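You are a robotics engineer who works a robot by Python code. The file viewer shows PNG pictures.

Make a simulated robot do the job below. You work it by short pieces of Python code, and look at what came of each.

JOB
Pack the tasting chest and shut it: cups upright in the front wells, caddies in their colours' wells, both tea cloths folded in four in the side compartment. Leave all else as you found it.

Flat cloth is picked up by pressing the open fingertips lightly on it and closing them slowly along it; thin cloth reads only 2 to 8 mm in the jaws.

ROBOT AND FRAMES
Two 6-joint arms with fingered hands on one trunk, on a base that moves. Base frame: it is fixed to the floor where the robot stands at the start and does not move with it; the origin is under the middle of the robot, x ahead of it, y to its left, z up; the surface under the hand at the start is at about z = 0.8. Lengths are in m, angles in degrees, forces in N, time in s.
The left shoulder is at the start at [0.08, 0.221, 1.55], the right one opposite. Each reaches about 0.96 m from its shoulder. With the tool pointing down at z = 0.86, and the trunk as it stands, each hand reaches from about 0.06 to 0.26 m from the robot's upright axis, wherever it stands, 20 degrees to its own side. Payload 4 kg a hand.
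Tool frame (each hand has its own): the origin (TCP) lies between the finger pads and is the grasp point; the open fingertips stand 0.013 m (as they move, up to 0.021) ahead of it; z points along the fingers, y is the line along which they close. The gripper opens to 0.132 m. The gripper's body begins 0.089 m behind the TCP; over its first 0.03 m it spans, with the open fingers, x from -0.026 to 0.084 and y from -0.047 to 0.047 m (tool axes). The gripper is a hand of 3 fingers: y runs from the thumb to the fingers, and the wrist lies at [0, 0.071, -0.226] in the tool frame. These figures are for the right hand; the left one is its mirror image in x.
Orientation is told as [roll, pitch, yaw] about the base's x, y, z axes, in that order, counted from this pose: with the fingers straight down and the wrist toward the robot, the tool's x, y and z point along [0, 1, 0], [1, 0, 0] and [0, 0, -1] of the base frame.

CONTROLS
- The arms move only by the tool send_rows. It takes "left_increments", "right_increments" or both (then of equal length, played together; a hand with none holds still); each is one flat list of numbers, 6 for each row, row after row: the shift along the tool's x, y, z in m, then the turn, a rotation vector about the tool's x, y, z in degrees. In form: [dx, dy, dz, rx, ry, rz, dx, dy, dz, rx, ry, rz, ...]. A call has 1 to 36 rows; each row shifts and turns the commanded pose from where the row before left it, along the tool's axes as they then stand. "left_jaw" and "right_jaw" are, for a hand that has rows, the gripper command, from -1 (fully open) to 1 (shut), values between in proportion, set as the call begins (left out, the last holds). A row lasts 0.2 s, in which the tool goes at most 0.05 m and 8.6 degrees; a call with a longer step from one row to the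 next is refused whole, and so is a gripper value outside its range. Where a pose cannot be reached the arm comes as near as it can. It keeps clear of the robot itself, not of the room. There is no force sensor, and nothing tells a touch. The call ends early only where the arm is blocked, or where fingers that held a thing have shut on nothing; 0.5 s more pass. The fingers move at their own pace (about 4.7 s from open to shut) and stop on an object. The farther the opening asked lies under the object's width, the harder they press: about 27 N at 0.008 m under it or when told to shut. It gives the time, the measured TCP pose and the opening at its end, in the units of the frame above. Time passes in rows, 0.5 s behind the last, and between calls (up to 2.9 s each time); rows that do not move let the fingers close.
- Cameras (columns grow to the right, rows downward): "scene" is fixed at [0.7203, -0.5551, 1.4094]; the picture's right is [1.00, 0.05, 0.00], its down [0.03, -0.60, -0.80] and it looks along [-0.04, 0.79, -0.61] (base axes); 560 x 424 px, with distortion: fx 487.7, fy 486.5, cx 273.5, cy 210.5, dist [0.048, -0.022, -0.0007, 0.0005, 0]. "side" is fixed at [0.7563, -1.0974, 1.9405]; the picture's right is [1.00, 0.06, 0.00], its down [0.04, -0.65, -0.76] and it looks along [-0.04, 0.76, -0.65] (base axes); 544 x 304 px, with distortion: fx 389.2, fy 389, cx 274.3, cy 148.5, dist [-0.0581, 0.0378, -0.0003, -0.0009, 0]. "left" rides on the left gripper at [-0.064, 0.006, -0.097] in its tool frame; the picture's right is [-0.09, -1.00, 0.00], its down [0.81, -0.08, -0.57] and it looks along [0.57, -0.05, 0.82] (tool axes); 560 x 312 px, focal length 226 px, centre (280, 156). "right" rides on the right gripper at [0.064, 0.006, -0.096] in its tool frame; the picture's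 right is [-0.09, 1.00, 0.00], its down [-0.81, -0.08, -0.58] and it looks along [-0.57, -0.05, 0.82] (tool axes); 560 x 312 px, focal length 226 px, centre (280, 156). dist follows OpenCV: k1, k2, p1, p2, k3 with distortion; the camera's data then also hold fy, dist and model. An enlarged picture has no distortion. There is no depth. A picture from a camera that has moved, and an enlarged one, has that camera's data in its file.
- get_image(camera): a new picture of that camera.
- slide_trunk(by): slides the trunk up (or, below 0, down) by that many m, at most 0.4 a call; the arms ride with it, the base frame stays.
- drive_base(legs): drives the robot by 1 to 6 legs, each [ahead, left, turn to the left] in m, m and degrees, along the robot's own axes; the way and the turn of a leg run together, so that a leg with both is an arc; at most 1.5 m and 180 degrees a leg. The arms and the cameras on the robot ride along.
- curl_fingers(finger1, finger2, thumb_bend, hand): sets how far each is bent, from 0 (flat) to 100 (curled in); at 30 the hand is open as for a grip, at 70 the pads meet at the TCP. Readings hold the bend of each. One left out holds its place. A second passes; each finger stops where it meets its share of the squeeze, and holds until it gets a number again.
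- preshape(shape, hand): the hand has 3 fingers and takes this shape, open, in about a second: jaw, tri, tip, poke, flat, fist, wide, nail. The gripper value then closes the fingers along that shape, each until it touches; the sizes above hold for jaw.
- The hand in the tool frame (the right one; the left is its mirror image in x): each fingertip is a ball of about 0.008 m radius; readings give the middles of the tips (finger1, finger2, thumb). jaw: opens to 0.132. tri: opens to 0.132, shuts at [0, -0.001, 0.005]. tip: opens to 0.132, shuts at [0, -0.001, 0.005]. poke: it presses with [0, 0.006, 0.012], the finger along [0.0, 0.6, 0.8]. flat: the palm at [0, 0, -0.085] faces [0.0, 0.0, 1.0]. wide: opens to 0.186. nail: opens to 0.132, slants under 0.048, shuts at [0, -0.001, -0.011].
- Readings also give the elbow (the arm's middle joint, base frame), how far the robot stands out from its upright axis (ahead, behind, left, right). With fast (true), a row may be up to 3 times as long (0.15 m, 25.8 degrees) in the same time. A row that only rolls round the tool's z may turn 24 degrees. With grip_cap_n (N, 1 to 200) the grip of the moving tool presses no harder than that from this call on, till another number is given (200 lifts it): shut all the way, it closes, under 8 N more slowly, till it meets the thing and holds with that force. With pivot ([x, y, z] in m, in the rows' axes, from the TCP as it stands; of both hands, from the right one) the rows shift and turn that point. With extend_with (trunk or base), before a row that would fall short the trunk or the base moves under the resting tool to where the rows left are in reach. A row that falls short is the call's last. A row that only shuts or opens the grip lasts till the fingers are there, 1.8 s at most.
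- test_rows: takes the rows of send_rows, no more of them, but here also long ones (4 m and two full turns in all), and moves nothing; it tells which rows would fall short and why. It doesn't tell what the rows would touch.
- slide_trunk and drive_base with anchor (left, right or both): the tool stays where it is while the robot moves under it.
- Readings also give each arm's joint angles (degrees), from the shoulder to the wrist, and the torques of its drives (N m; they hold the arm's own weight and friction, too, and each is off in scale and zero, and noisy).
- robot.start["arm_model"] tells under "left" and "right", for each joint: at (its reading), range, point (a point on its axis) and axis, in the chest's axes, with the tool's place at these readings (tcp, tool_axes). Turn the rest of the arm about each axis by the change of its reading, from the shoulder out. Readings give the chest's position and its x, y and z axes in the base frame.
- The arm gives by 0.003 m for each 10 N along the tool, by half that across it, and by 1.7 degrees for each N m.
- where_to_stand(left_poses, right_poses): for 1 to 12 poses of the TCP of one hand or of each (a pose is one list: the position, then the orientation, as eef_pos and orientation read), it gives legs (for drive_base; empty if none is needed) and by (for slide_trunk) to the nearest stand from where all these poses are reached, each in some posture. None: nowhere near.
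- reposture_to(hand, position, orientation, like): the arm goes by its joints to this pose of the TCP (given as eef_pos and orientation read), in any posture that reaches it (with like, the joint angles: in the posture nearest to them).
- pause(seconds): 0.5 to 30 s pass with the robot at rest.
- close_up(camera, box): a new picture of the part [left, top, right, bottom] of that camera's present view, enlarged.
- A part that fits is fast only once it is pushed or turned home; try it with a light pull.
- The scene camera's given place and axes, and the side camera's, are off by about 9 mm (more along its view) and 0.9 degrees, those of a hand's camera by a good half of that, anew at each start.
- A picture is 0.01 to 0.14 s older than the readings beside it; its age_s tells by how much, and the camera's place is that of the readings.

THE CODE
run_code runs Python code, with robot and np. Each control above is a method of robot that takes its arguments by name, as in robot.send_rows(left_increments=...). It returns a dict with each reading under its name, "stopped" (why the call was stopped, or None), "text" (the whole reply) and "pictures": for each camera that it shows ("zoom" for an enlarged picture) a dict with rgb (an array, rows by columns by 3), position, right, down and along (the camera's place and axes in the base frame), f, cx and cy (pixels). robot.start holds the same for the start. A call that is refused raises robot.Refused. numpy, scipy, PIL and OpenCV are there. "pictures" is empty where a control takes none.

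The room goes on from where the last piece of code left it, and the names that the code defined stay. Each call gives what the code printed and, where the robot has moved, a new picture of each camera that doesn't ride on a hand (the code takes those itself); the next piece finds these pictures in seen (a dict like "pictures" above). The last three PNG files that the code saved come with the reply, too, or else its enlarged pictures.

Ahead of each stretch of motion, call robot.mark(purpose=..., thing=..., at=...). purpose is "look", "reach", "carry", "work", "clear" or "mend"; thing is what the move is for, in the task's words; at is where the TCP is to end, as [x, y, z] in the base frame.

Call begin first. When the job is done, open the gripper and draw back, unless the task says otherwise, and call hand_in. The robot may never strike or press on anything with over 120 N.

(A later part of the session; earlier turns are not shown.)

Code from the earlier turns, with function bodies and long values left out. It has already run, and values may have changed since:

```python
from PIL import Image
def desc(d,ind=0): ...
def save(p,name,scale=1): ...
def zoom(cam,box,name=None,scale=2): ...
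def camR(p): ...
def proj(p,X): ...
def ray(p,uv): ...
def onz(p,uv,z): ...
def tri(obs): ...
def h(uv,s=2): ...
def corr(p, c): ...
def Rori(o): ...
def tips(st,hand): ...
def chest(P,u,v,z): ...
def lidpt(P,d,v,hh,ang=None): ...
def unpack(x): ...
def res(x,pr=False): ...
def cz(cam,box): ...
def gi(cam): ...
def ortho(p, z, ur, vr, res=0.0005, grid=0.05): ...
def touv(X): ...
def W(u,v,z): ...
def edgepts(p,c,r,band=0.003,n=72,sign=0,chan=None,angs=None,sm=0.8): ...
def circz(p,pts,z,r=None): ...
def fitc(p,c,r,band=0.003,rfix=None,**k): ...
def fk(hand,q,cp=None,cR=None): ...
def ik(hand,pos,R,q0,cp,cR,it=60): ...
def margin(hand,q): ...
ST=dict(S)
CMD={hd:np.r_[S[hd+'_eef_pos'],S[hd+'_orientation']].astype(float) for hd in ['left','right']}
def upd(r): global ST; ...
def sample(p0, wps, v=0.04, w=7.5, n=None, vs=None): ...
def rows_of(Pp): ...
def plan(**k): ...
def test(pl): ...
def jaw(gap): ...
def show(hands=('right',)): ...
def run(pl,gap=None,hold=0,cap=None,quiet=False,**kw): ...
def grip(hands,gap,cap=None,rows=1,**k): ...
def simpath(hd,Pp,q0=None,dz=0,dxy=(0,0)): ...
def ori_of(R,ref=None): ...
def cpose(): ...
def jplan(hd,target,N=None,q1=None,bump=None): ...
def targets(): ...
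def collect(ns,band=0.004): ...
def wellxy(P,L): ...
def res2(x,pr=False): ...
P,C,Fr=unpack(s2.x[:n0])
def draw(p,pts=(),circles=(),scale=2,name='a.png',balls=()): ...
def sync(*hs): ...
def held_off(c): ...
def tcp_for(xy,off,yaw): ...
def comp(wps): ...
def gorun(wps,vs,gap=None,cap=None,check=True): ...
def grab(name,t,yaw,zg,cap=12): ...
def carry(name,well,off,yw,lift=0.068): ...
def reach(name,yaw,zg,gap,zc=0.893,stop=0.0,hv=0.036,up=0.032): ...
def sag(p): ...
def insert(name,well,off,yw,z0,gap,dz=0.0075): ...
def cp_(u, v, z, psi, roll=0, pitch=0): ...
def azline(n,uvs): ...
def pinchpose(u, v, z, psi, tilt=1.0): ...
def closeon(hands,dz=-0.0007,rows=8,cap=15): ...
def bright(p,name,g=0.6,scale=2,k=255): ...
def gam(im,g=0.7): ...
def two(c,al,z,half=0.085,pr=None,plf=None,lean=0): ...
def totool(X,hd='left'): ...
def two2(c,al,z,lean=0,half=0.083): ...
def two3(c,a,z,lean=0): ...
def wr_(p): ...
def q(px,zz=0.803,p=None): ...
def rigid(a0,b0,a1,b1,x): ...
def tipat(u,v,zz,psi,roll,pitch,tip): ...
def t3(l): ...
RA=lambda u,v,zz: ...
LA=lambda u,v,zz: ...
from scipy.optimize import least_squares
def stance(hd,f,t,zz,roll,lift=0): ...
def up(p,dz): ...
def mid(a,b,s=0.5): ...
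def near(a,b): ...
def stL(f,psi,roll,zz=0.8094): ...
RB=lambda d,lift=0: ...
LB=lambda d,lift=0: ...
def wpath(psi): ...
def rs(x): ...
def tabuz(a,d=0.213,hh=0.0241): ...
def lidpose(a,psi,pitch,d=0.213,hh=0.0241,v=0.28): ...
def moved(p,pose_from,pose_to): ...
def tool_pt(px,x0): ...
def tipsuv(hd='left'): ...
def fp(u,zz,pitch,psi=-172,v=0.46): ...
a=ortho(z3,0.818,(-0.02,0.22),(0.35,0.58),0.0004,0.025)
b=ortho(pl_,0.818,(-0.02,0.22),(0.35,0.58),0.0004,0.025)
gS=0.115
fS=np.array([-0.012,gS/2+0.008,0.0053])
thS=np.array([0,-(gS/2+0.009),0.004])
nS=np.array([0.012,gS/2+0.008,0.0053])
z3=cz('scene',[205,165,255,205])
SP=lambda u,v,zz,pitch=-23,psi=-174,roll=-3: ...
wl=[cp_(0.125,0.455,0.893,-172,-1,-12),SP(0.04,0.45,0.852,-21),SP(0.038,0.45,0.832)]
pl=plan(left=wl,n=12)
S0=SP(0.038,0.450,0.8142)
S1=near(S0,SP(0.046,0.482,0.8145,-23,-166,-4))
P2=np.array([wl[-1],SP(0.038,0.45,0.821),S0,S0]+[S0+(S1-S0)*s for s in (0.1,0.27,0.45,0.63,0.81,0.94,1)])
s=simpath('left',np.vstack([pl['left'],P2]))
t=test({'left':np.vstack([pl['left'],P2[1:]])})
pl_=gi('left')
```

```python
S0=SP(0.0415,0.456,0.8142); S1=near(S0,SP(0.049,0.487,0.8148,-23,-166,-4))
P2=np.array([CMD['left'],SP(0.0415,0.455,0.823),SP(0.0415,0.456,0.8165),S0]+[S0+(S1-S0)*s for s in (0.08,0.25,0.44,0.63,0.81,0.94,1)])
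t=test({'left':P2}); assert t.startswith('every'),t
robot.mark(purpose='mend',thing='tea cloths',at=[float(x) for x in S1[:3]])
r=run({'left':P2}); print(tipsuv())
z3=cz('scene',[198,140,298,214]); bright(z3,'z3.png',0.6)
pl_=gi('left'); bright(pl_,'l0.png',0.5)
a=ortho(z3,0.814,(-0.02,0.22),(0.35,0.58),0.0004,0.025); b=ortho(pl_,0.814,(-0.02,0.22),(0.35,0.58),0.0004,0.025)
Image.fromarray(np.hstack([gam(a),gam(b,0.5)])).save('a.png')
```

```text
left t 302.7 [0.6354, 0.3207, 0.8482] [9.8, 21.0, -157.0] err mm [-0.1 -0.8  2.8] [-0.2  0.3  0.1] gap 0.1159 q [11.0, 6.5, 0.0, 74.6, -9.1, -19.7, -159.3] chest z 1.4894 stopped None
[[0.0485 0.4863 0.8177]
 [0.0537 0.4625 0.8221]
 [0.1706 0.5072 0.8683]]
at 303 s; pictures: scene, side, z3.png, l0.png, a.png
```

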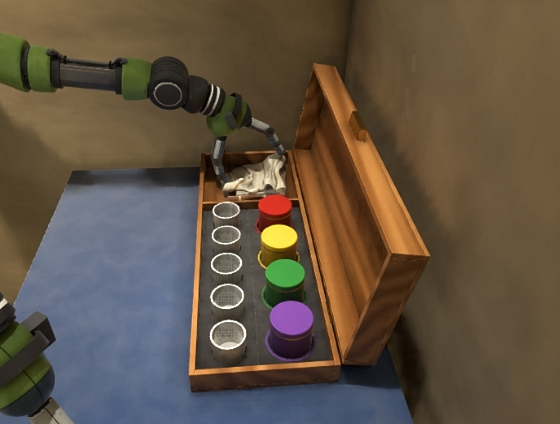

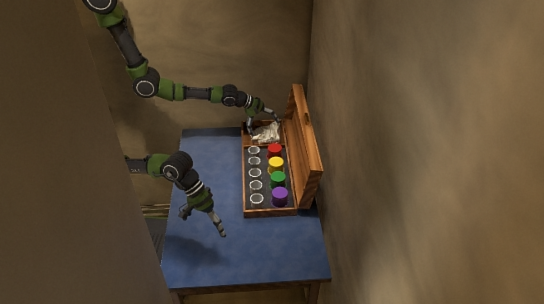

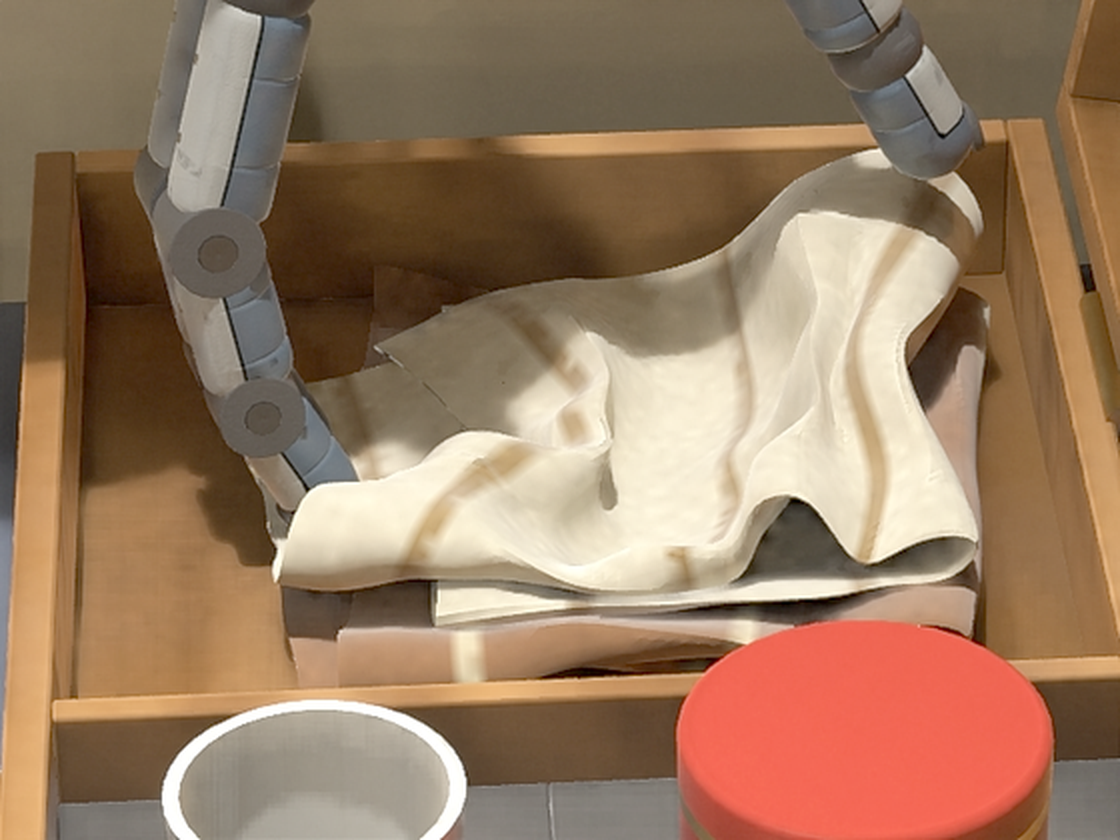

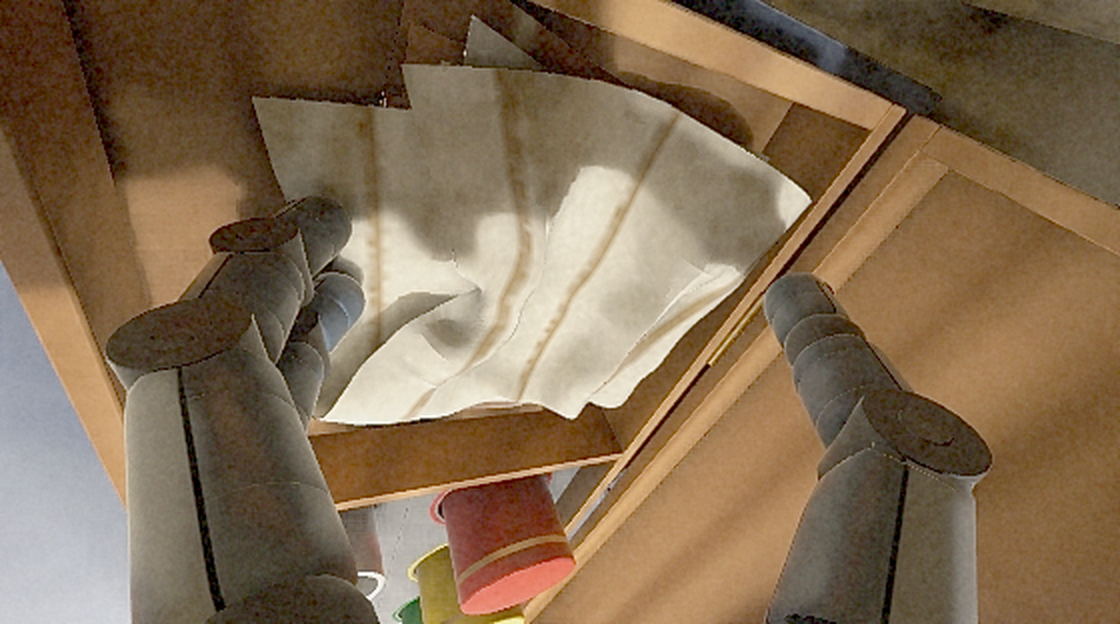

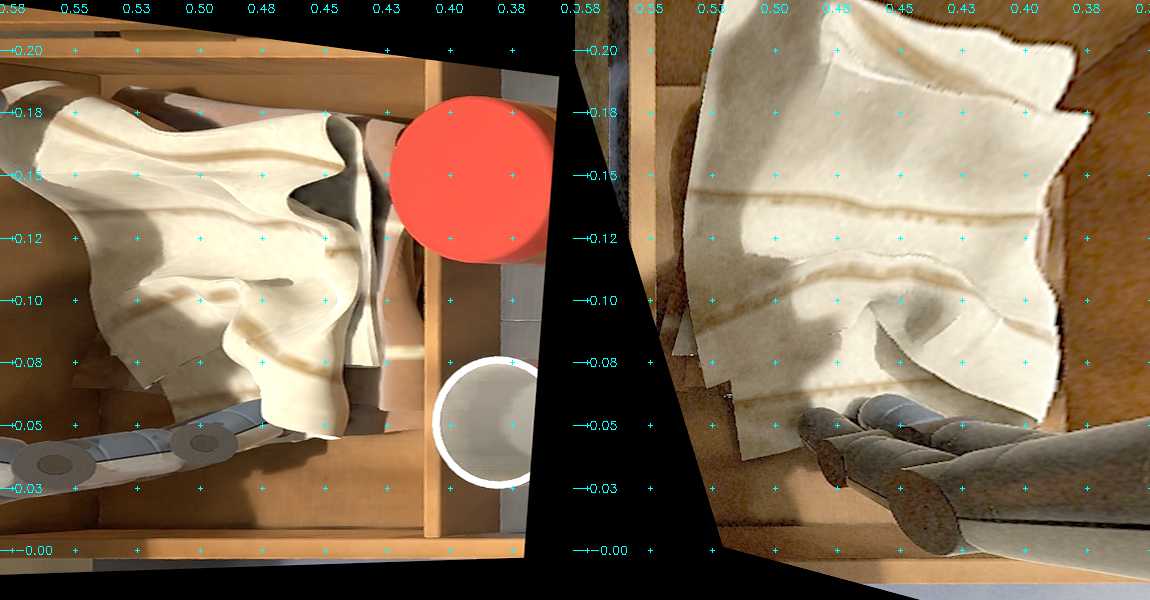

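```python
robot.mark(purpose='mend',thing='tea cloths',at=[float(x) for x in CMD['left'][:3]])
r=upd(robot.curl_fingers(thumb_bend=45,hand='left')); print(tipsuv(),ST['left_bend'],r['stopped'])
fA,nA,tA=[np.array(t) for t in ST['left_fingertips']]
def sol(psi):
    def res(x):
        p=tipat(0.049,0.487,0.8148,psi,x[0],x[1],fA); R=Rori(p[3:])
        return [1e3*((p[:3]+R@tA)[2]-0.8325),1e3*((p[:3]+R@nA)[2]-0.8160)]
    x=least_squares(res,[-2,-9]).x; return tipat(0.049,0.487,0.8148,psi,x[0],x[1],fA),x
Pp_,x=sol(-167); print(x,[np.round(np.r_[touv(X),X[2]],4).tolist() for X in [Pp_[:3]+Rori(Pp_[3:])@t for t in (fA,nA,tA)]])
ps_=[tipat(0.049,0.487,0.8148,-166-s,-4+(x[0]+4)*s,-23+(x[1]+23)*s,fA) for s in (0.3,0.6,0.85,1)]
P_=np.array([CMD['left']]+[near(CMD['left'],p) for p in ps_]); t=test({'left':P_}); print(simpath('left',P_)[:,7].round(0)); assert t.startswith('every'),t
r=run({'left':P_}); print(tipsuv())
z3=cz('scene',[198,140,298,214]); bright(z3,'z3.png',0.6)
pl_=gi('left'); bright(pl_,'l0.png',0.5)
```

```text
[[0.0485 0.4866 0.8177]
 [0.0538 0.4628 0.8221]
 [0.1557 0.5044 0.8633]] [35.0, 35.0, 46.0] None
[-0.1961 -7.8131] [[0.049, 0.487, 0.8148], [0.0549, 0.463, 0.816], [0.1644, 0.5024, 0.8325]]
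[13. 14. 14. 13. 13.]
left t 305.2 [0.6415, 0.3206, 0.8316] [1.8, 7.4, -159.2] err mm [-0.3  0.   2.4] [ 0.1  0.2 -0.2] gap 0.1014 q [8.7, 15.7, 0.0, 65.2, -13.3, -34.6, -159.6] chest z 1.4894 stopped None
[[0.0488 0.4869 0.8165]
 [0.0545 0.4633 0.8185]
 [0.1626 0.5007 0.8339]]
at 305 s; pictures: scene, side, z3.png, l0.png
```

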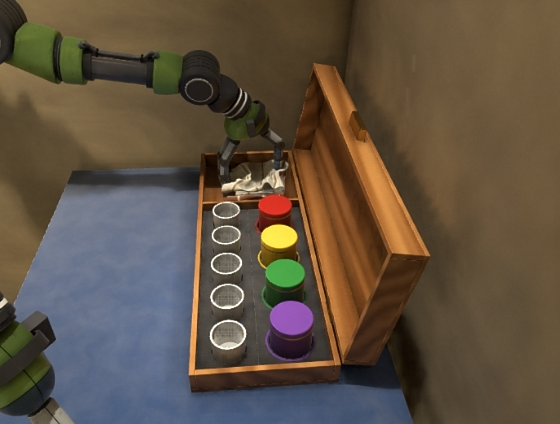

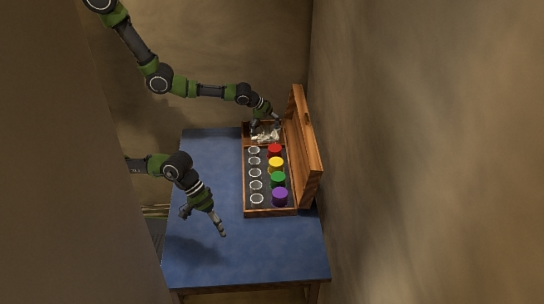

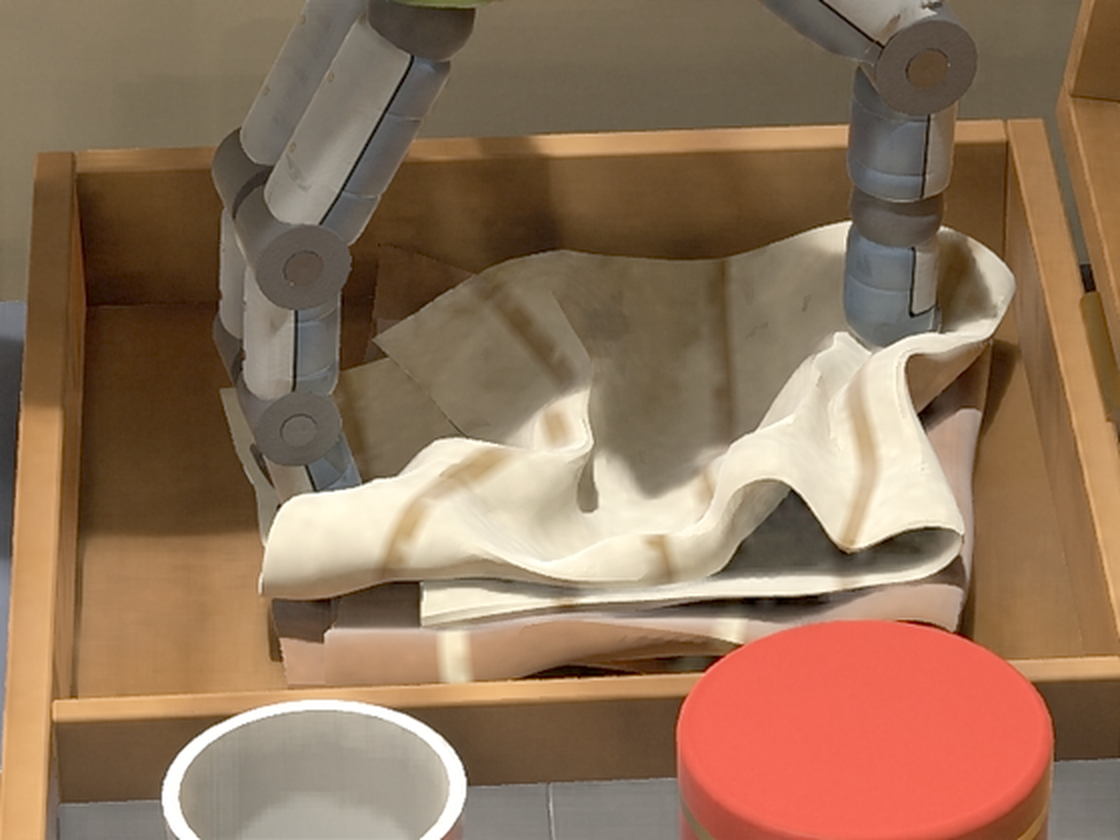

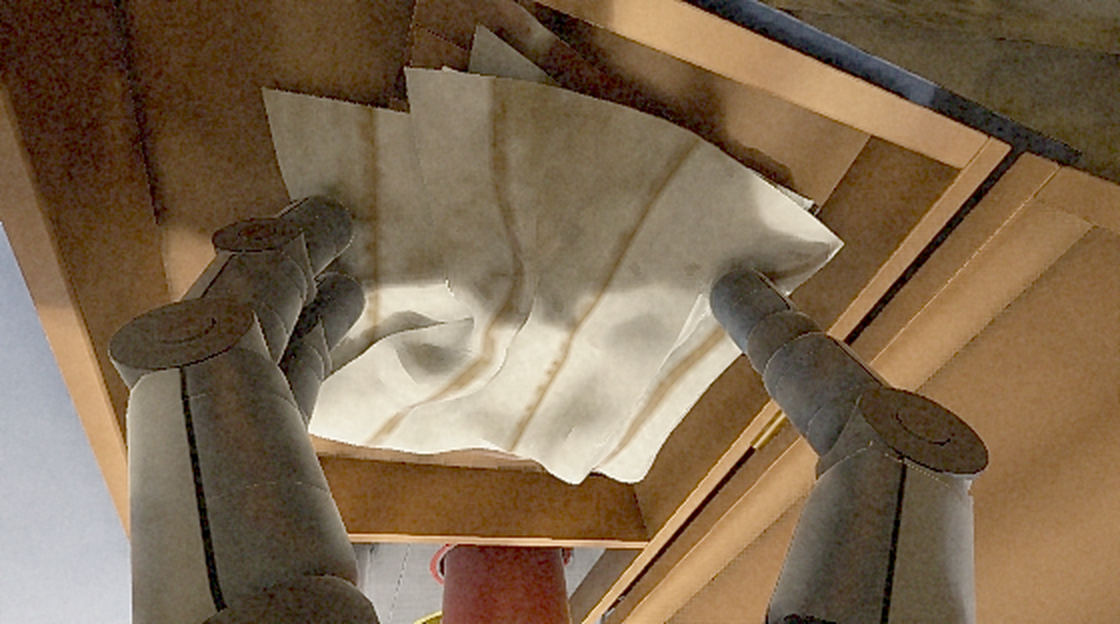

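```python
r=upd(robot.curl_fingers(finger1=48,finger2=48,hand='left')); print(tipsuv(),ST['left_bend'],r['stopped'])
z3=cz('scene',[198,140,298,214]); bright(z3,'z3.png',0.6)
pl_=gi('left'); bright(pl_,'l0.png',0.5)
```

```text
[[0.0678 0.4916 0.8194]
 [0.0741 0.4682 0.8201]
 [0.1624 0.5006 0.8322]] [47.0, 48.0, 46.0] None
at 307 s; pictures: scene, side, z3.png, l0.png
```

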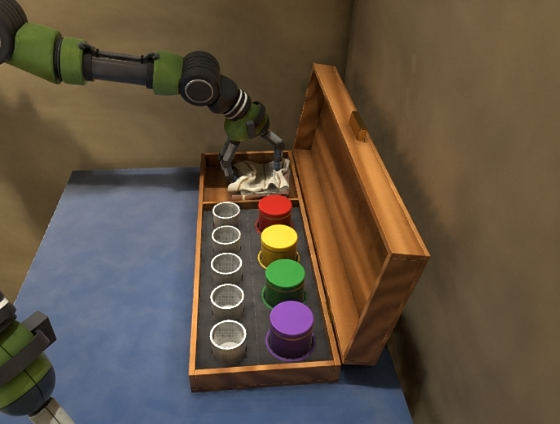

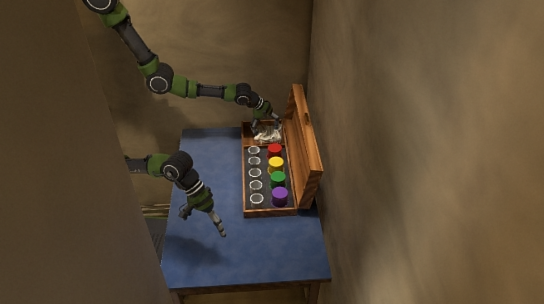

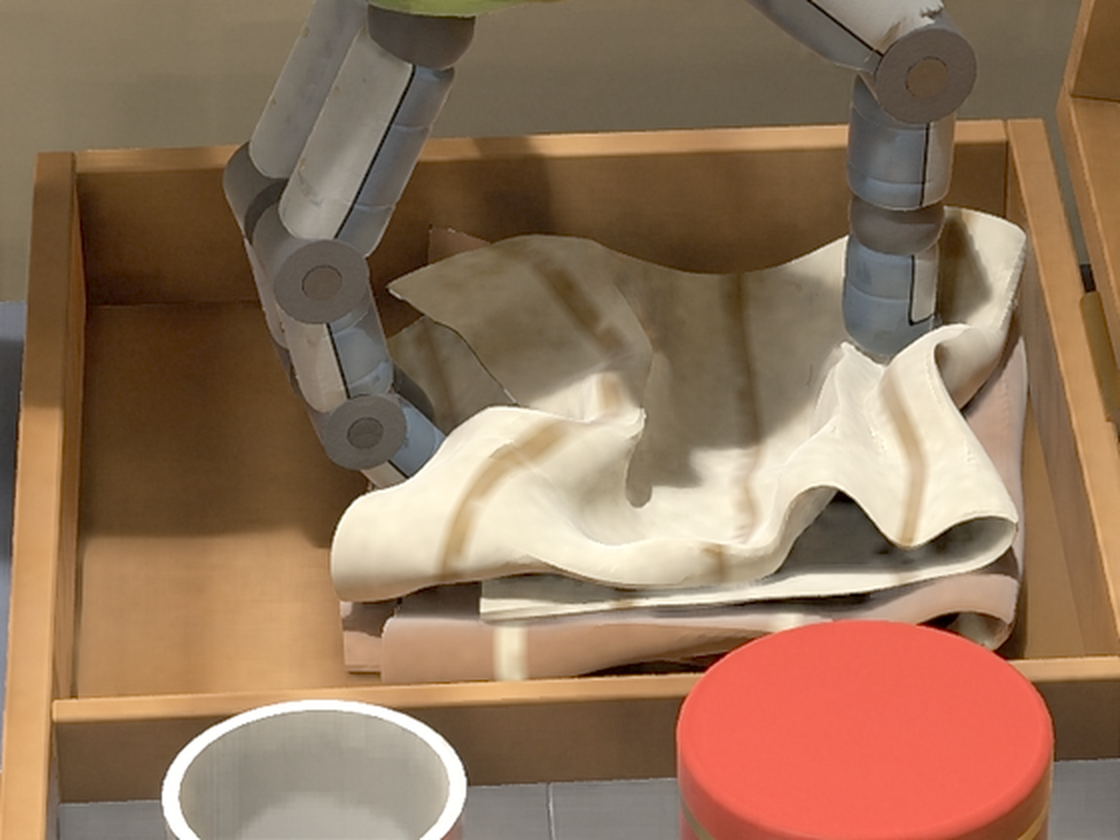

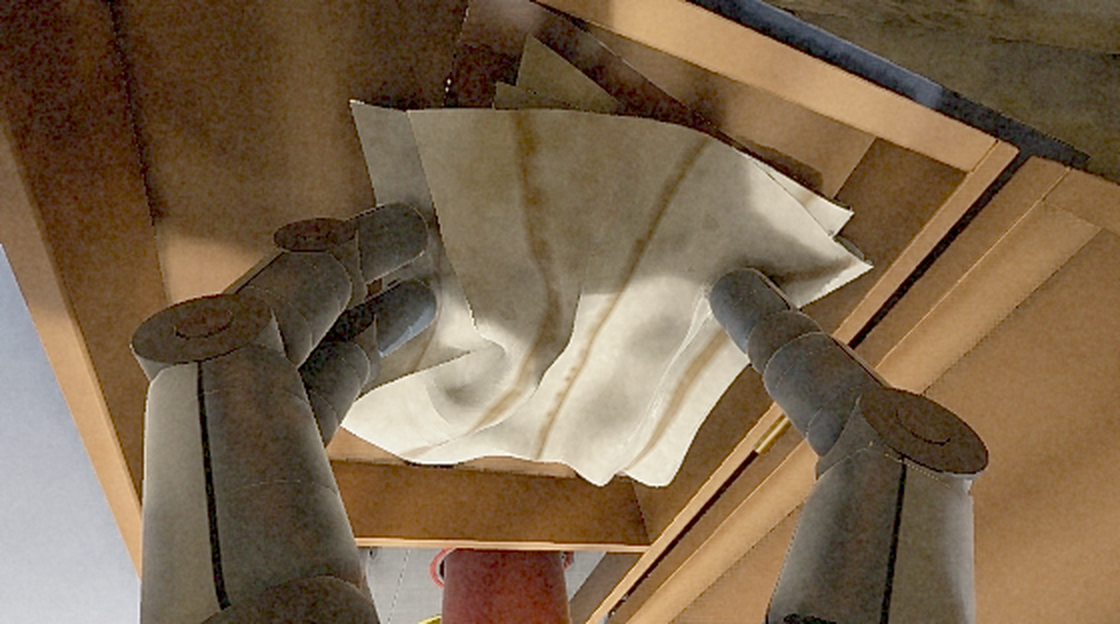

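```python
z2=cz('side',[250,112,290,143]); bright(z2,'z2.png',0.6)
for n,l in [('white far fold',[(z3,(1026,238)),(pl_,(873,267))]),('white outer corner',[(z3,(388,287)),(pl_,(408,111))]),('white near fold',[(z3,(1016,525)),(pl_,(665,484))]),('white upper fold corner',[(z3,(333,560)),(pl_,(342,427))]),('bulge',[(z3,(825,487)),(pl_,(600,486))])]:
    print(n,t3(l))
for n,px,zz in [('inner',(350,101),0.815),('lower a',(528,33),0.819),('lower b',(496,84),0.82)]: print(n,np.round(q(px,zz,pl_),3))
print('A',[np.round(q((430,228),zz,z3),3) for zz in (0.81,0.82,0.83)])
```

```text
white far fold [0.1923 0.521  0.8348]
white outer corner [0.068  0.5233 0.8266]
white near fold [0.1782 0.419  0.8376]
white upper fold corner [0.0588 0.4253 0.8311]
bulge [0.1456 0.4249 0.8441]
inner [0.055 0.519]
lower a [0.089 0.544]
lower b [0.085 0.533]
A [array([0.077, 0.571]), array([0.077, 0.555]), array([0.077, 0.539])]
at 307 s; pictures: z2.png
```

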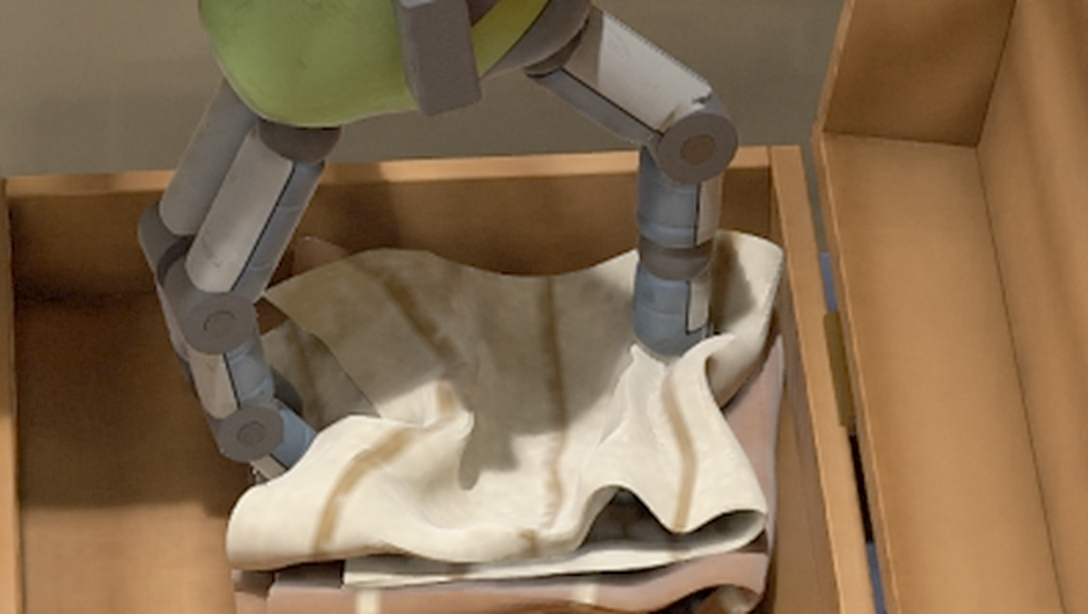

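```python
fA,nA,tA=[np.array(t) for t in ST['left_fingertips']]
c=CMD['left'].copy()
for t_ in (fA,nA,tA):
    X=c[:3]+Rori(c[3:])@t_; print(np.round(np.r_[touv(X),X[2]],4))
D0=near(c,tipat(0.0685,0.4915,0.8172,-167,-0.5,-5.2,fA)); print([np.round((D0[:3]+Rori(D0[3:])@t_)[2],4) for t_ in (fA,nA,tA)])
D1=near(c,tipat(0.052,0.479,0.8172,-168,-0.5,-5.2,fA))
P_=np.array([c,D0]+[D0+(D1-D0)*s for s in (0.15,0.4,0.65,0.88,1)]+[up(D1,0.004),up(D1,0.016),up(D1,0.04),up(D1,0.062)])
t=test({'left':P_}); print(simpath('left',P_)[:,7].round(0)); assert t.startswith('every'),t
robot.mark(purpose='mend',thing='tea cloths',at=[float(x) for x in D1[:3]])
r=run({'left':P_}); print(tipsuv())
z3=cz('scene',[198,140,298,214]); bright(z3,'z3.png',0.6)
pl_=gi('left'); bright(pl_,'l0.png',0.5)
a=ortho(z3,0.818,(-0.02,0.22),(0.35,0.58),0.0004,0.025); b=ortho(pl_,0.818,(-0.02,0.22),(0.35,0.58),0.0004,0.025)
Image.fromarray(np.hstack([gam(a),gam(b,0.5)])).save('a.png')
```

```text
[0.0684 0.4915 0.8186]
[0.0747 0.4681 0.8193]
[0.1629 0.5008 0.8317]
[np.float64(0.8172), np.float64(0.8178), np.float64(0.826)]
[13. 12. 12. 12. 12. 12. 12. 12. 11. 10.  9.]
left t 309.1 [0.6269, 0.3055, 0.888] [1.4, 4.9, -160.3] err mm [-0.9  0.2  0.2] [ 0.1  0.1 -0.2] gap 0.0806 q [7.4, 12.6, 0.0, 79.8, -10.1, -48.2, -163.6] chest z 1.4894 stopped None
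[[0.0521 0.4788 0.8786]
 [0.0566 0.456  0.8796]
 [0.1463 0.4868 0.8882]]
at 309 s; pictures: scene, side, z3.png, l0.png, a.png
```

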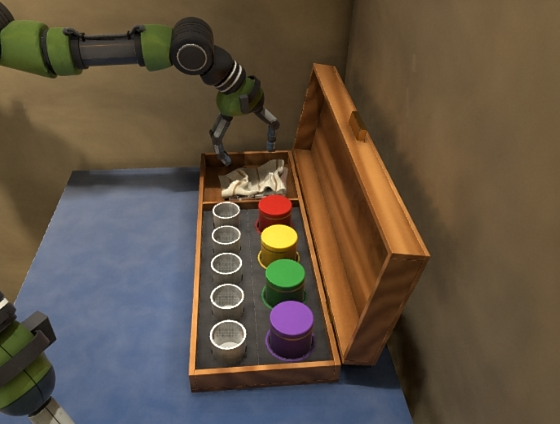

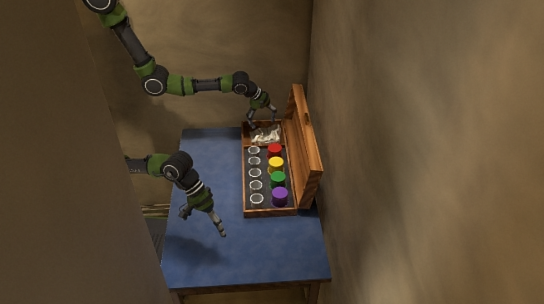

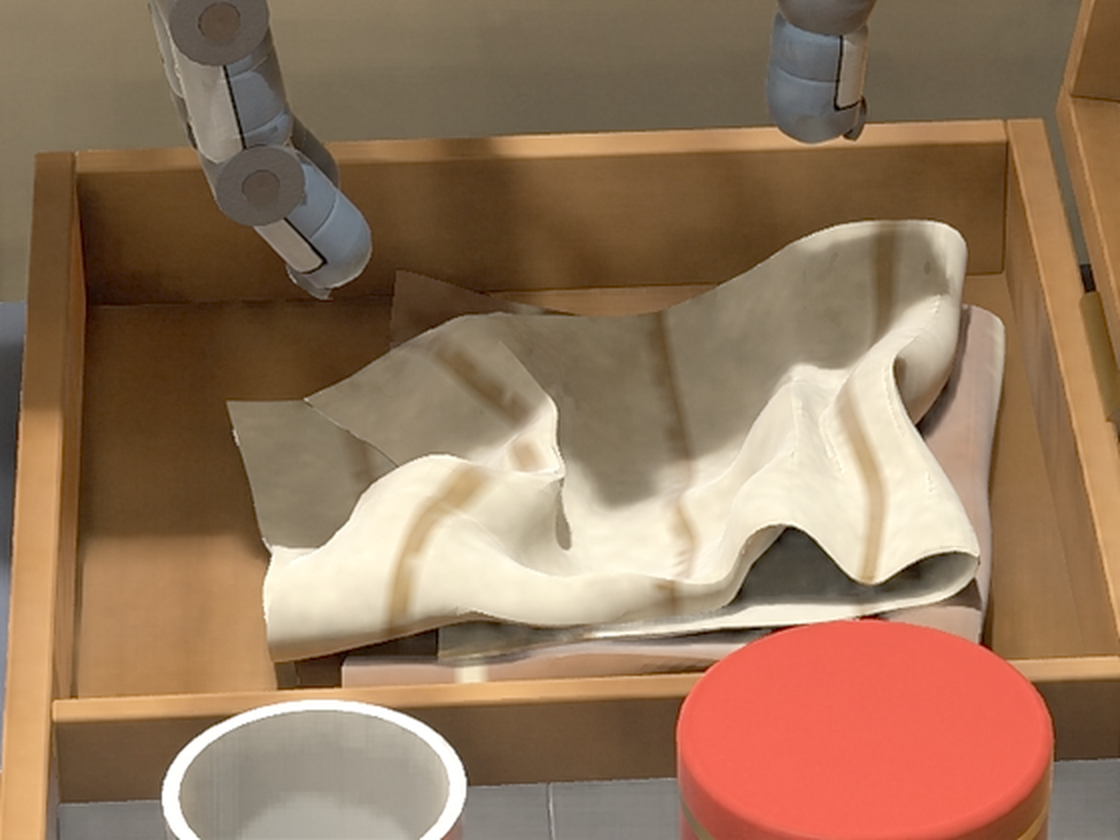

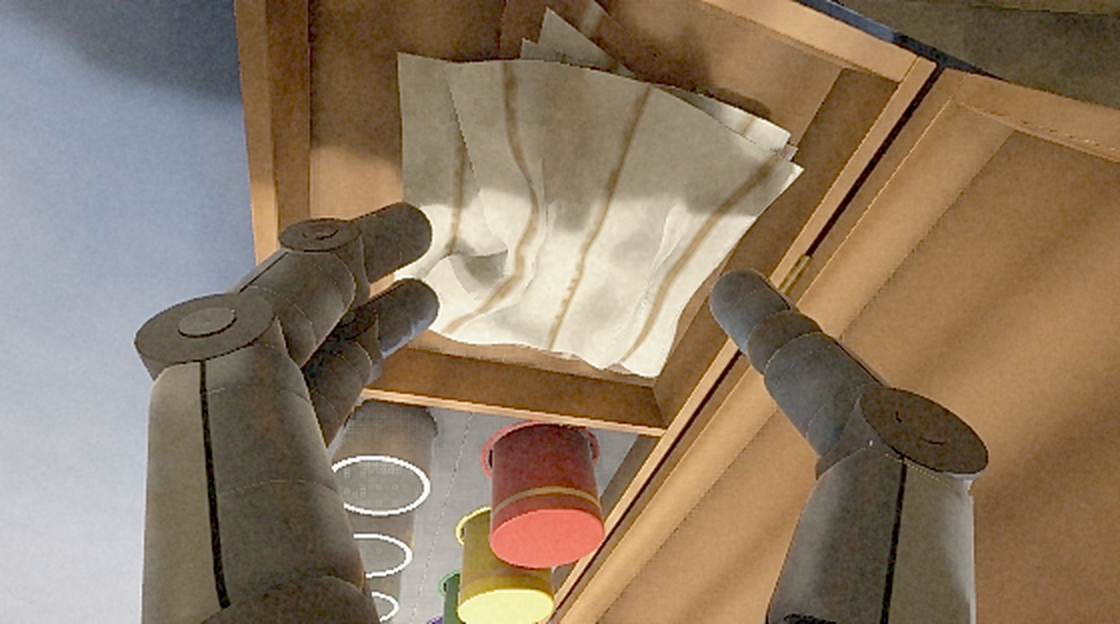

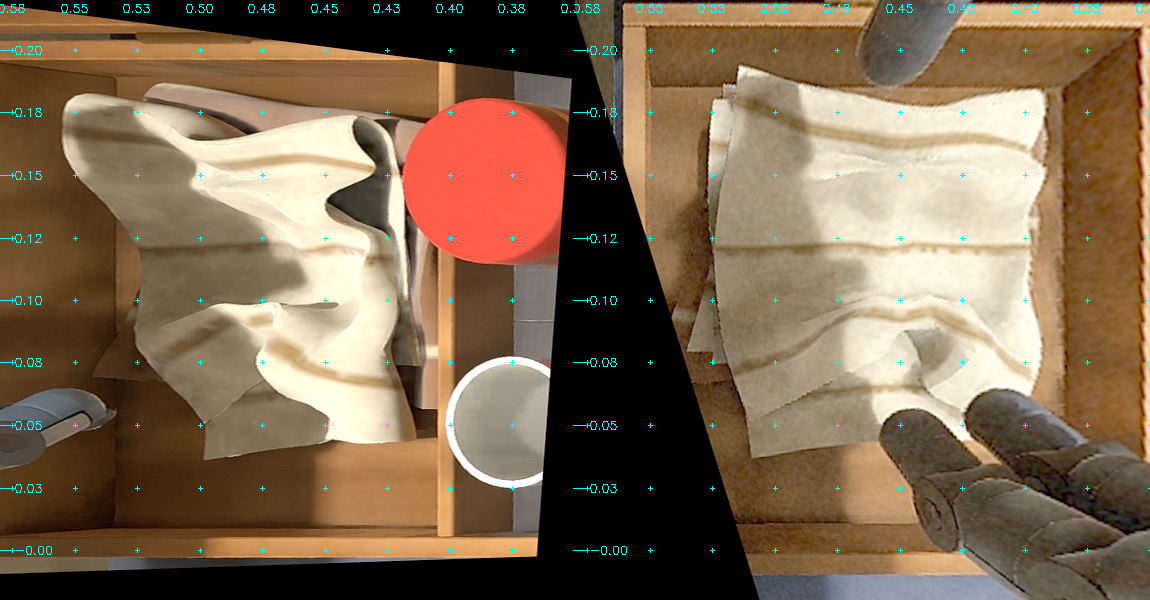

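```python
gL=0.044
fT=np.array([0,gL/2+0.0075,0.005]); tT=np.array([0,-(gL/2+0.009),0.0043])
def lidtip(a,d,hh,rho,tip,v=0.28,psi=-180):
    u,zz=tabuz(a,d,hh); return tipat(u,v,zz,psi,0,a-90+rho,tip)
def tolid(X,a):
    u,v=touv(X); a=np.radians(a); du,dz_=u-0.2025,X[2]-0.8384
    return np.array([-du*np.cos(a)+dz_*np.sin(a),v,du*np.sin(a)+dz_*np.cos(a)])
def boxd(x,lo,hi): return np.linalg.norm(np.maximum(np.maximum(np.array(lo)-x,x-np.array(hi)),0))
parts={'f1':([-0.012,0.0295,0.005],0.008),'f2':([0.012,0.0295,0.005],0.008),'th':(tT,0.008),'thj':([0,-0.043,-0.019],0.009),'thk':([0,-0.054,-0.05],0.012),'fj':([0,0.041,-0.0185],0.009),'fk':([0,0.048,-0.049],0.012),'ring':([0,-0.047,-0.11],0.0),'wrist':([0,0.071,-0.226],0.055)}
def clear(p,a):
    o={}
    for k,(t_,rad) in parts.items():
        X=p[:3]+Rori(p[3:])@np.array(t_); x=tolid(X,a)
        o[k]=(min(boxd(x,[0.003,0,0],[0.2025,0.56,0.0452]),boxd(x,[0.2,0.25,0.019],[0.222,0.31,0.0292]))-rad,0.317-touv(X)[0]-rad,X[2]-rad-0.801)
    return o
A0=99.63
Hv=lidtip(A0,0.242,0.043,-31,tT); Gd=lidtip(A0,0.2145,0.0415,-30,tT)
wl=[cp_(0.11,0.44,0.965,-172,0,-11),cp_(0.155,0.35,1.05,-177,0,-18),cp_(0.215,0.29,1.082,-180,0,-21),Hv]
pl=plan(left=wl,vs=[0.04,0.04,0.03,0.018]); print(len(pl['left']),test(pl))
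for p_ in list(pl['left'])+[mid(Hv,Gd),Gd]:
    o=clear(p_,A0); k=min(o,key=lambda k:o[k][0]); print(np.round(touv(p_[:3]),3),round(p_[2],3),k,round(o[k][0],4),'wall',round(min(x[1] for x in o.values()),3))
print(simpath('left',pl['left'])[:,[3,4,5,6,7,8]].round(0).T)
```

```text
13 every row is in reach
left fingertips at the last pose, as now bent (base frame): [[0.767, 0.138, 1.041], [0.772, 0.114, 1.042], [0.856, 0.137, 1.077]]
[0.098 0.477] 0.888 thk 0.0605 wall 0.158
[0.101 0.468] 0.912 thk 0.0644 wall 0.158
[0.106 0.451] 0.947 thk 0.0675 wall 0.155
[0.114 0.43 ] 0.978 thk 0.0676 wall 0.149
[0.125 0.403] 1.007 thj 0.064 wall 0.14
[0.14  0.374] 1.032 th 0.0565 wall 0.128
[0.156 0.349] 1.051 th 0.045 wall 0.113
[0.174 0.325] 1.065 th 0.0378 wall 0.096
[0.195 0.303] 1.077 th 0.0364 wall 0.077
[0.214 0.29 ] 1.082 th 0.0296 wall 0.058
[0.231 0.285] 1.08 th 0.0248 wall 0.042
[0.246 0.282] 1.071 f1 0.0159 wall 0.027
[0.255 0.28 ] 1.063 f2 0.0035 wall 0.018
[0.252 0.28 ] 1.049 f2 0.0015 wall 0.021
[0.249 0.28 ] 1.036 f2 0.0025 wall 0.023
[[  78.   83.   89.   92.   94.   94.   93.   89.   85.   80.   75.   70.   66.]
 [ -10.  -10.  -11.  -11.  -13.  -15.  -17.  -18.  -20.  -21.  -21.  -22.  -23.]
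 [ -48.  -50.  -52.  -54.  -56.  -56.  -56.  -56.  -54.  -52.  -50.  -47.  -45.]
 [-163. -164. -164. -164. -163. -161. -160. -160. -159. -158. -157. -155. -154.]
 [   9.    8.    8.    8.    9.   11.   12.   12.   13.   14.   15.   17.   18.]
 [   0.    0.    0.    0.    0.    0.    0.    0.    0.    0.    0.    0.    0.]]
at 309 s; pictures: scene, side
```

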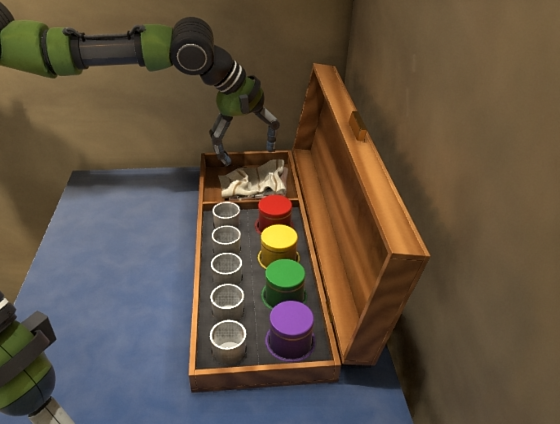

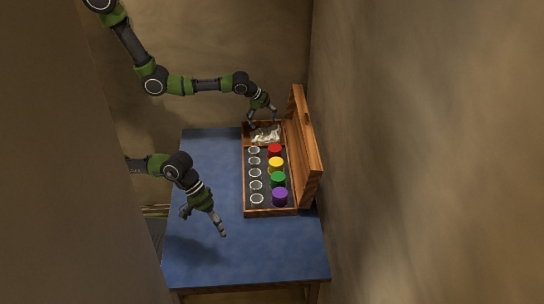

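```python
def setgap(g):
    global gL,fT,tT,parts
    gL=g; fT=np.array([0,g/2+0.0078,0.005]); tT=np.array([0,-(g/2+0.009),0.0043]); e=(g-0.044)/2
    parts={'f1':(fT+[-0.012,0,0],0.008),'f2':(fT+[0.012,0,0],0.008),'th':(tT,0.008),'thj':([0,-0.043-0.7*e,-0.019],0.009),'thk':([0,-0.054-0.35*e,-0.05],0.012),'fj':([0,0.041+0.7*e,-0.0185],0.009),'fk':([0,0.048+0.35*e,-0.049],0.012),'ring':([0,-0.047,-0.11],0.0),'wrist':([0,0.071,-0.226],0.055)}
setgap(0.052)
Hv=lidtip(A0,0.240,0.0425,-31,tT); Gd=lidtip(A0,0.2145,0.0415,-30,tT)
wl=[cp_(0.11,0.44,0.965,-172,0,-11),cp_(0.155,0.35,1.05,-177,0,-18),cp_(0.212,0.29,1.078,-180,0,-21),Hv]
pl=plan(left=wl,vs=[0.04,0.04,0.03,0.018]); t=test(pl); assert t.startswith('every'),t
print([round(min(x[0] for x in clear(p_,A0).values()),4) for p_ in list(pl['left'])+[mid(Hv,Gd),Gd]])
robot.mark(purpose='reach',thing='chest lid',at=[float(x) for x in Gd[:3]])
r=run(pl,gap=gL,cap=200); print(tipsuv())
pl_=gi('left')
tabpts=[np.array(lidpt(P,d,v,hh)).ravel() for d in (0.2013,0.222) for v in (0.25,0.31) for hh in (0.019,0.0292)]+[np.array(lidpt(P,0.2025,v,hh)).ravel() for v in (0.2,0.24,0.28,0.32,0.36) for hh in (0,0.0452)]
p2=dict(pl_); p2['rgb']=gam(np.asarray(pl_['rgb']).astype(float),0.6); draw(p2,tabpts,name='l0.png')
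z=cz('scene',[180,140,350,395]); draw(z,[W(u,v,0.8384) for u in (0,0.1995) for v in (0,0.56)],name='z.png')
```

```text
[np.float64(0.0592), np.float64(0.063), np.float64(0.0661), np.float64(0.0664), np.float64(0.0619), np.float64(0.0539), np.float64(0.0429), np.float64(0.0359), np.float64(0.0344), np.float64(0.0272), np.float64(0.0224), np.float64(0.0171), np.float64(0.0082), np.float64(0.0058), np.float64(0.004)]
left t 312.0 [0.8046, 0.1304, 1.0592] [-0.3, 21.3, -172.3] err mm [-0.6 -1.   0. ] [ 0.3  0.1 -0.1] gap 0.0521 q [-10.9, 34.6, 0.0, 69.0, -23.4, -45.9, -154.2] chest z 1.4894 stopped None
[[0.2204 0.2915 1.0421]
 [0.2204 0.2669 1.0427]
 [0.2839 0.2792 1.0677]]
at 312 s; pictures: scene, side, l0.png, z.png
```

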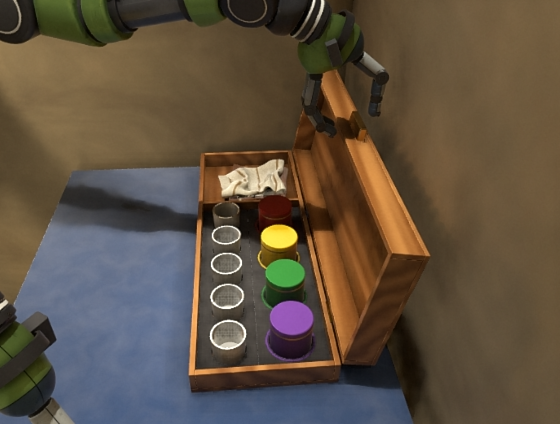

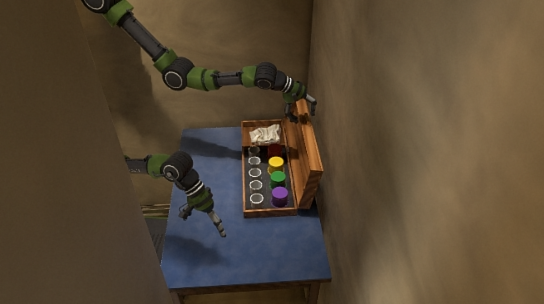

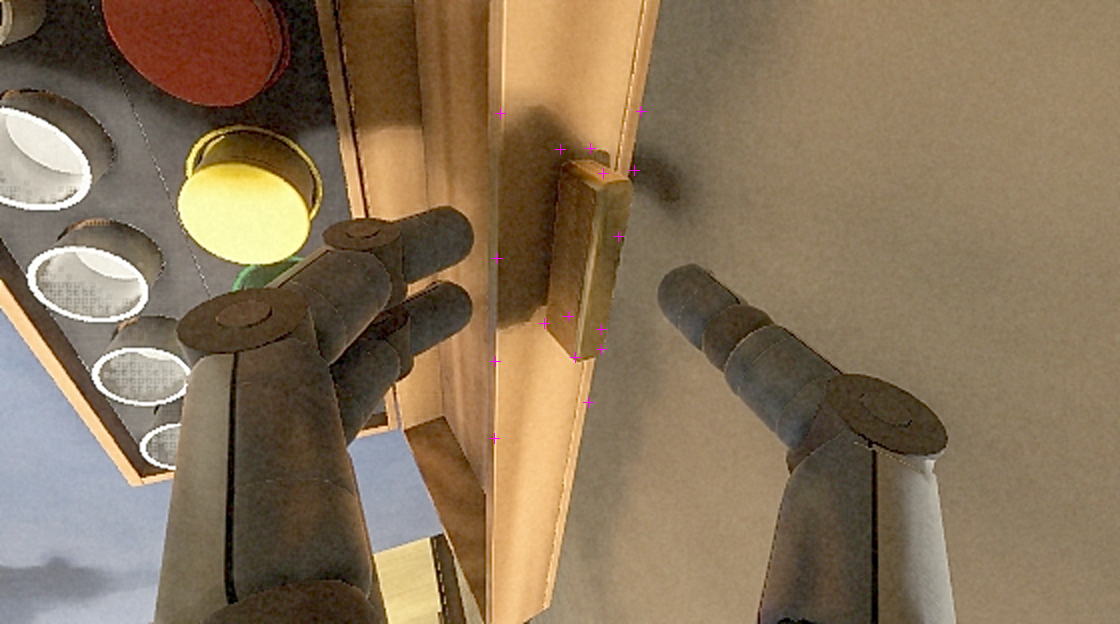

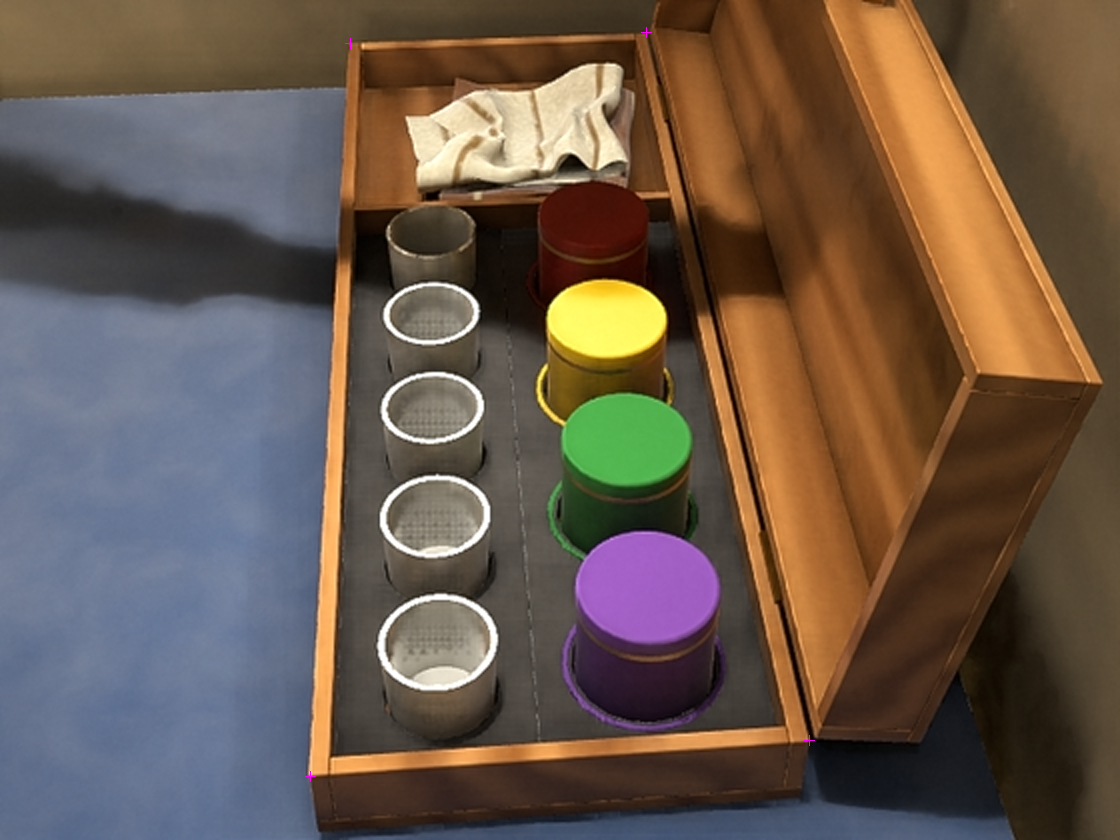

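```python
DT=0.2145
def ph1(a): return lidtip(a,DT,0.0372,np.interp(a,[80,99.63],[-4,-29]),tT)
As=[99.63,98,95,91.5,88,84.5,81.5,80]
P_=[CMD['left'],mid(Hv,Gd,0.45),mid(Hv,Gd,0.85),Gd]+[ph1(a) for a in As]
P_=np.array([near(P_[0],p) for p in P_]); print(np.linalg.norm(rows_of(P_)[:,:3],axis=1).round(3),np.linalg.norm(rows_of(P_)[:,3:],axis=1).round(1))
for a in As:
    o=clear(ph1(a),a); print(a,{k:round(v[0],3) for k,v in o.items() if v[0]<0.02},round(min(x[1] for x in o.values()),3))
t=test({'left':P_}); assert t.startswith('every'),t
robot.mark(purpose='reach',thing='chest lid',at=[float(x) for x in Gd[:3]])
r=run({'left':P_[:4]})
robot.mark(purpose='work',thing='chest lid',at=[float(x) for x in P_[-1][:3]])
r=run({'left':P_[3:]}); print(tipsuv(),ST['left_fingertips'],ST['left_joint torques'])
def lidmarks(a): 
    a=np.radians(a); return [np.array(lidpt(P,d,v,hh,a)).ravel() for d in (0.2013,0.222) for v in (0.25,0.31) for hh in (0.019,0.0292)]+[np.array(lidpt(P,0.2025,v,hh,a)).ravel() for v in (0,0.2,0.24,0.28,0.32,0.36,0.56) for hh in (0,0.0452)]
pl_=gi('left'); p2=dict(pl_); p2['rgb']=gam(np.asarray(pl_['rgb']).astype(float),0.6); draw(p2,lidmarks(80),name='l0.png')
draw(gi('scene'),lidmarks(80)+[W(u,v,0.8384) for u in (0,0.1995) for v in (0,0.56)],name='z.png')
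```

```text
[0.011 0.01  0.004 0.005 0.006 0.012 0.014 0.014 0.013 0.012 0.006] [0.5 0.4 0.2 1.  0.4 0.8 1.  1.  1.  0.8 0.4]
99.63 {'f1': np.float64(0.015), 'f2': np.float64(0.015), 'th': np.float64(0.0), 'thj': np.float64(0.01)} 0.029
98 {'f1': np.float64(0.016), 'f2': np.float64(0.016), 'th': np.float64(-0.0), 'thj': np.float64(0.01)} 0.034
95 {'f1': np.float64(0.018), 'f2': np.float64(0.018), 'th': np.float64(0.0), 'thj': np.float64(0.011)} 0.044
91.5 {'f1': np.float64(0.02), 'f2': np.float64(0.02), 'th': np.float64(0.0), 'thj': np.float64(0.012)} 0.056
88 {'th': np.float64(-0.0), 'thj': np.float64(0.013)} 0.068
84.5 {'th': np.float64(-0.0), 'thj': np.float64(0.014)} 0.081
81.5 {'th': np.float64(0.0), 'thj': np.float64(0.014)} 0.091
80 {'th': np.float64(-0.0), 'thj': np.float64(0.015)} 0.096
left t 313.0 [0.7995, 0.1291, 1.0348] [-0.4, 20.4, -172.3] err mm [-0.4 -1.5  0. ] [ 0.4  0.  -0. ] gap 0.0521 q [-11.1, 33.9, 0.0, 66.4, -24.4, -43.8, -152.6] chest z 1.4894 stopped None
left t 315.2 [0.7236, 0.1193, 1.0513] [-0.2, 14.1, -172.2] err mm [ 1.1 -0.6 -0.5] [ 0.2 -0.1 -0. ] gap 0.0518 q [-12.9, 25.9, 0.0, 85.0, -19.6, -59.9, -157.5] chest z 1.4894 stopped None
[[0.1367 0.2916 1.0379]
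 [0.1368 0.267  1.0386]
 [0.2029 0.2793 1.0555]] [[-0.0123, 0.0335, 0.0054], [0.0123, 0.0332, 0.0047], [-0.0001, -0.035, 0.0045]] [-0.59, 14.27, 2.08, 8.4, -0.16, -0.12, 0.24]
at 315 s; pictures: scene, side, l0.png, z.png
```

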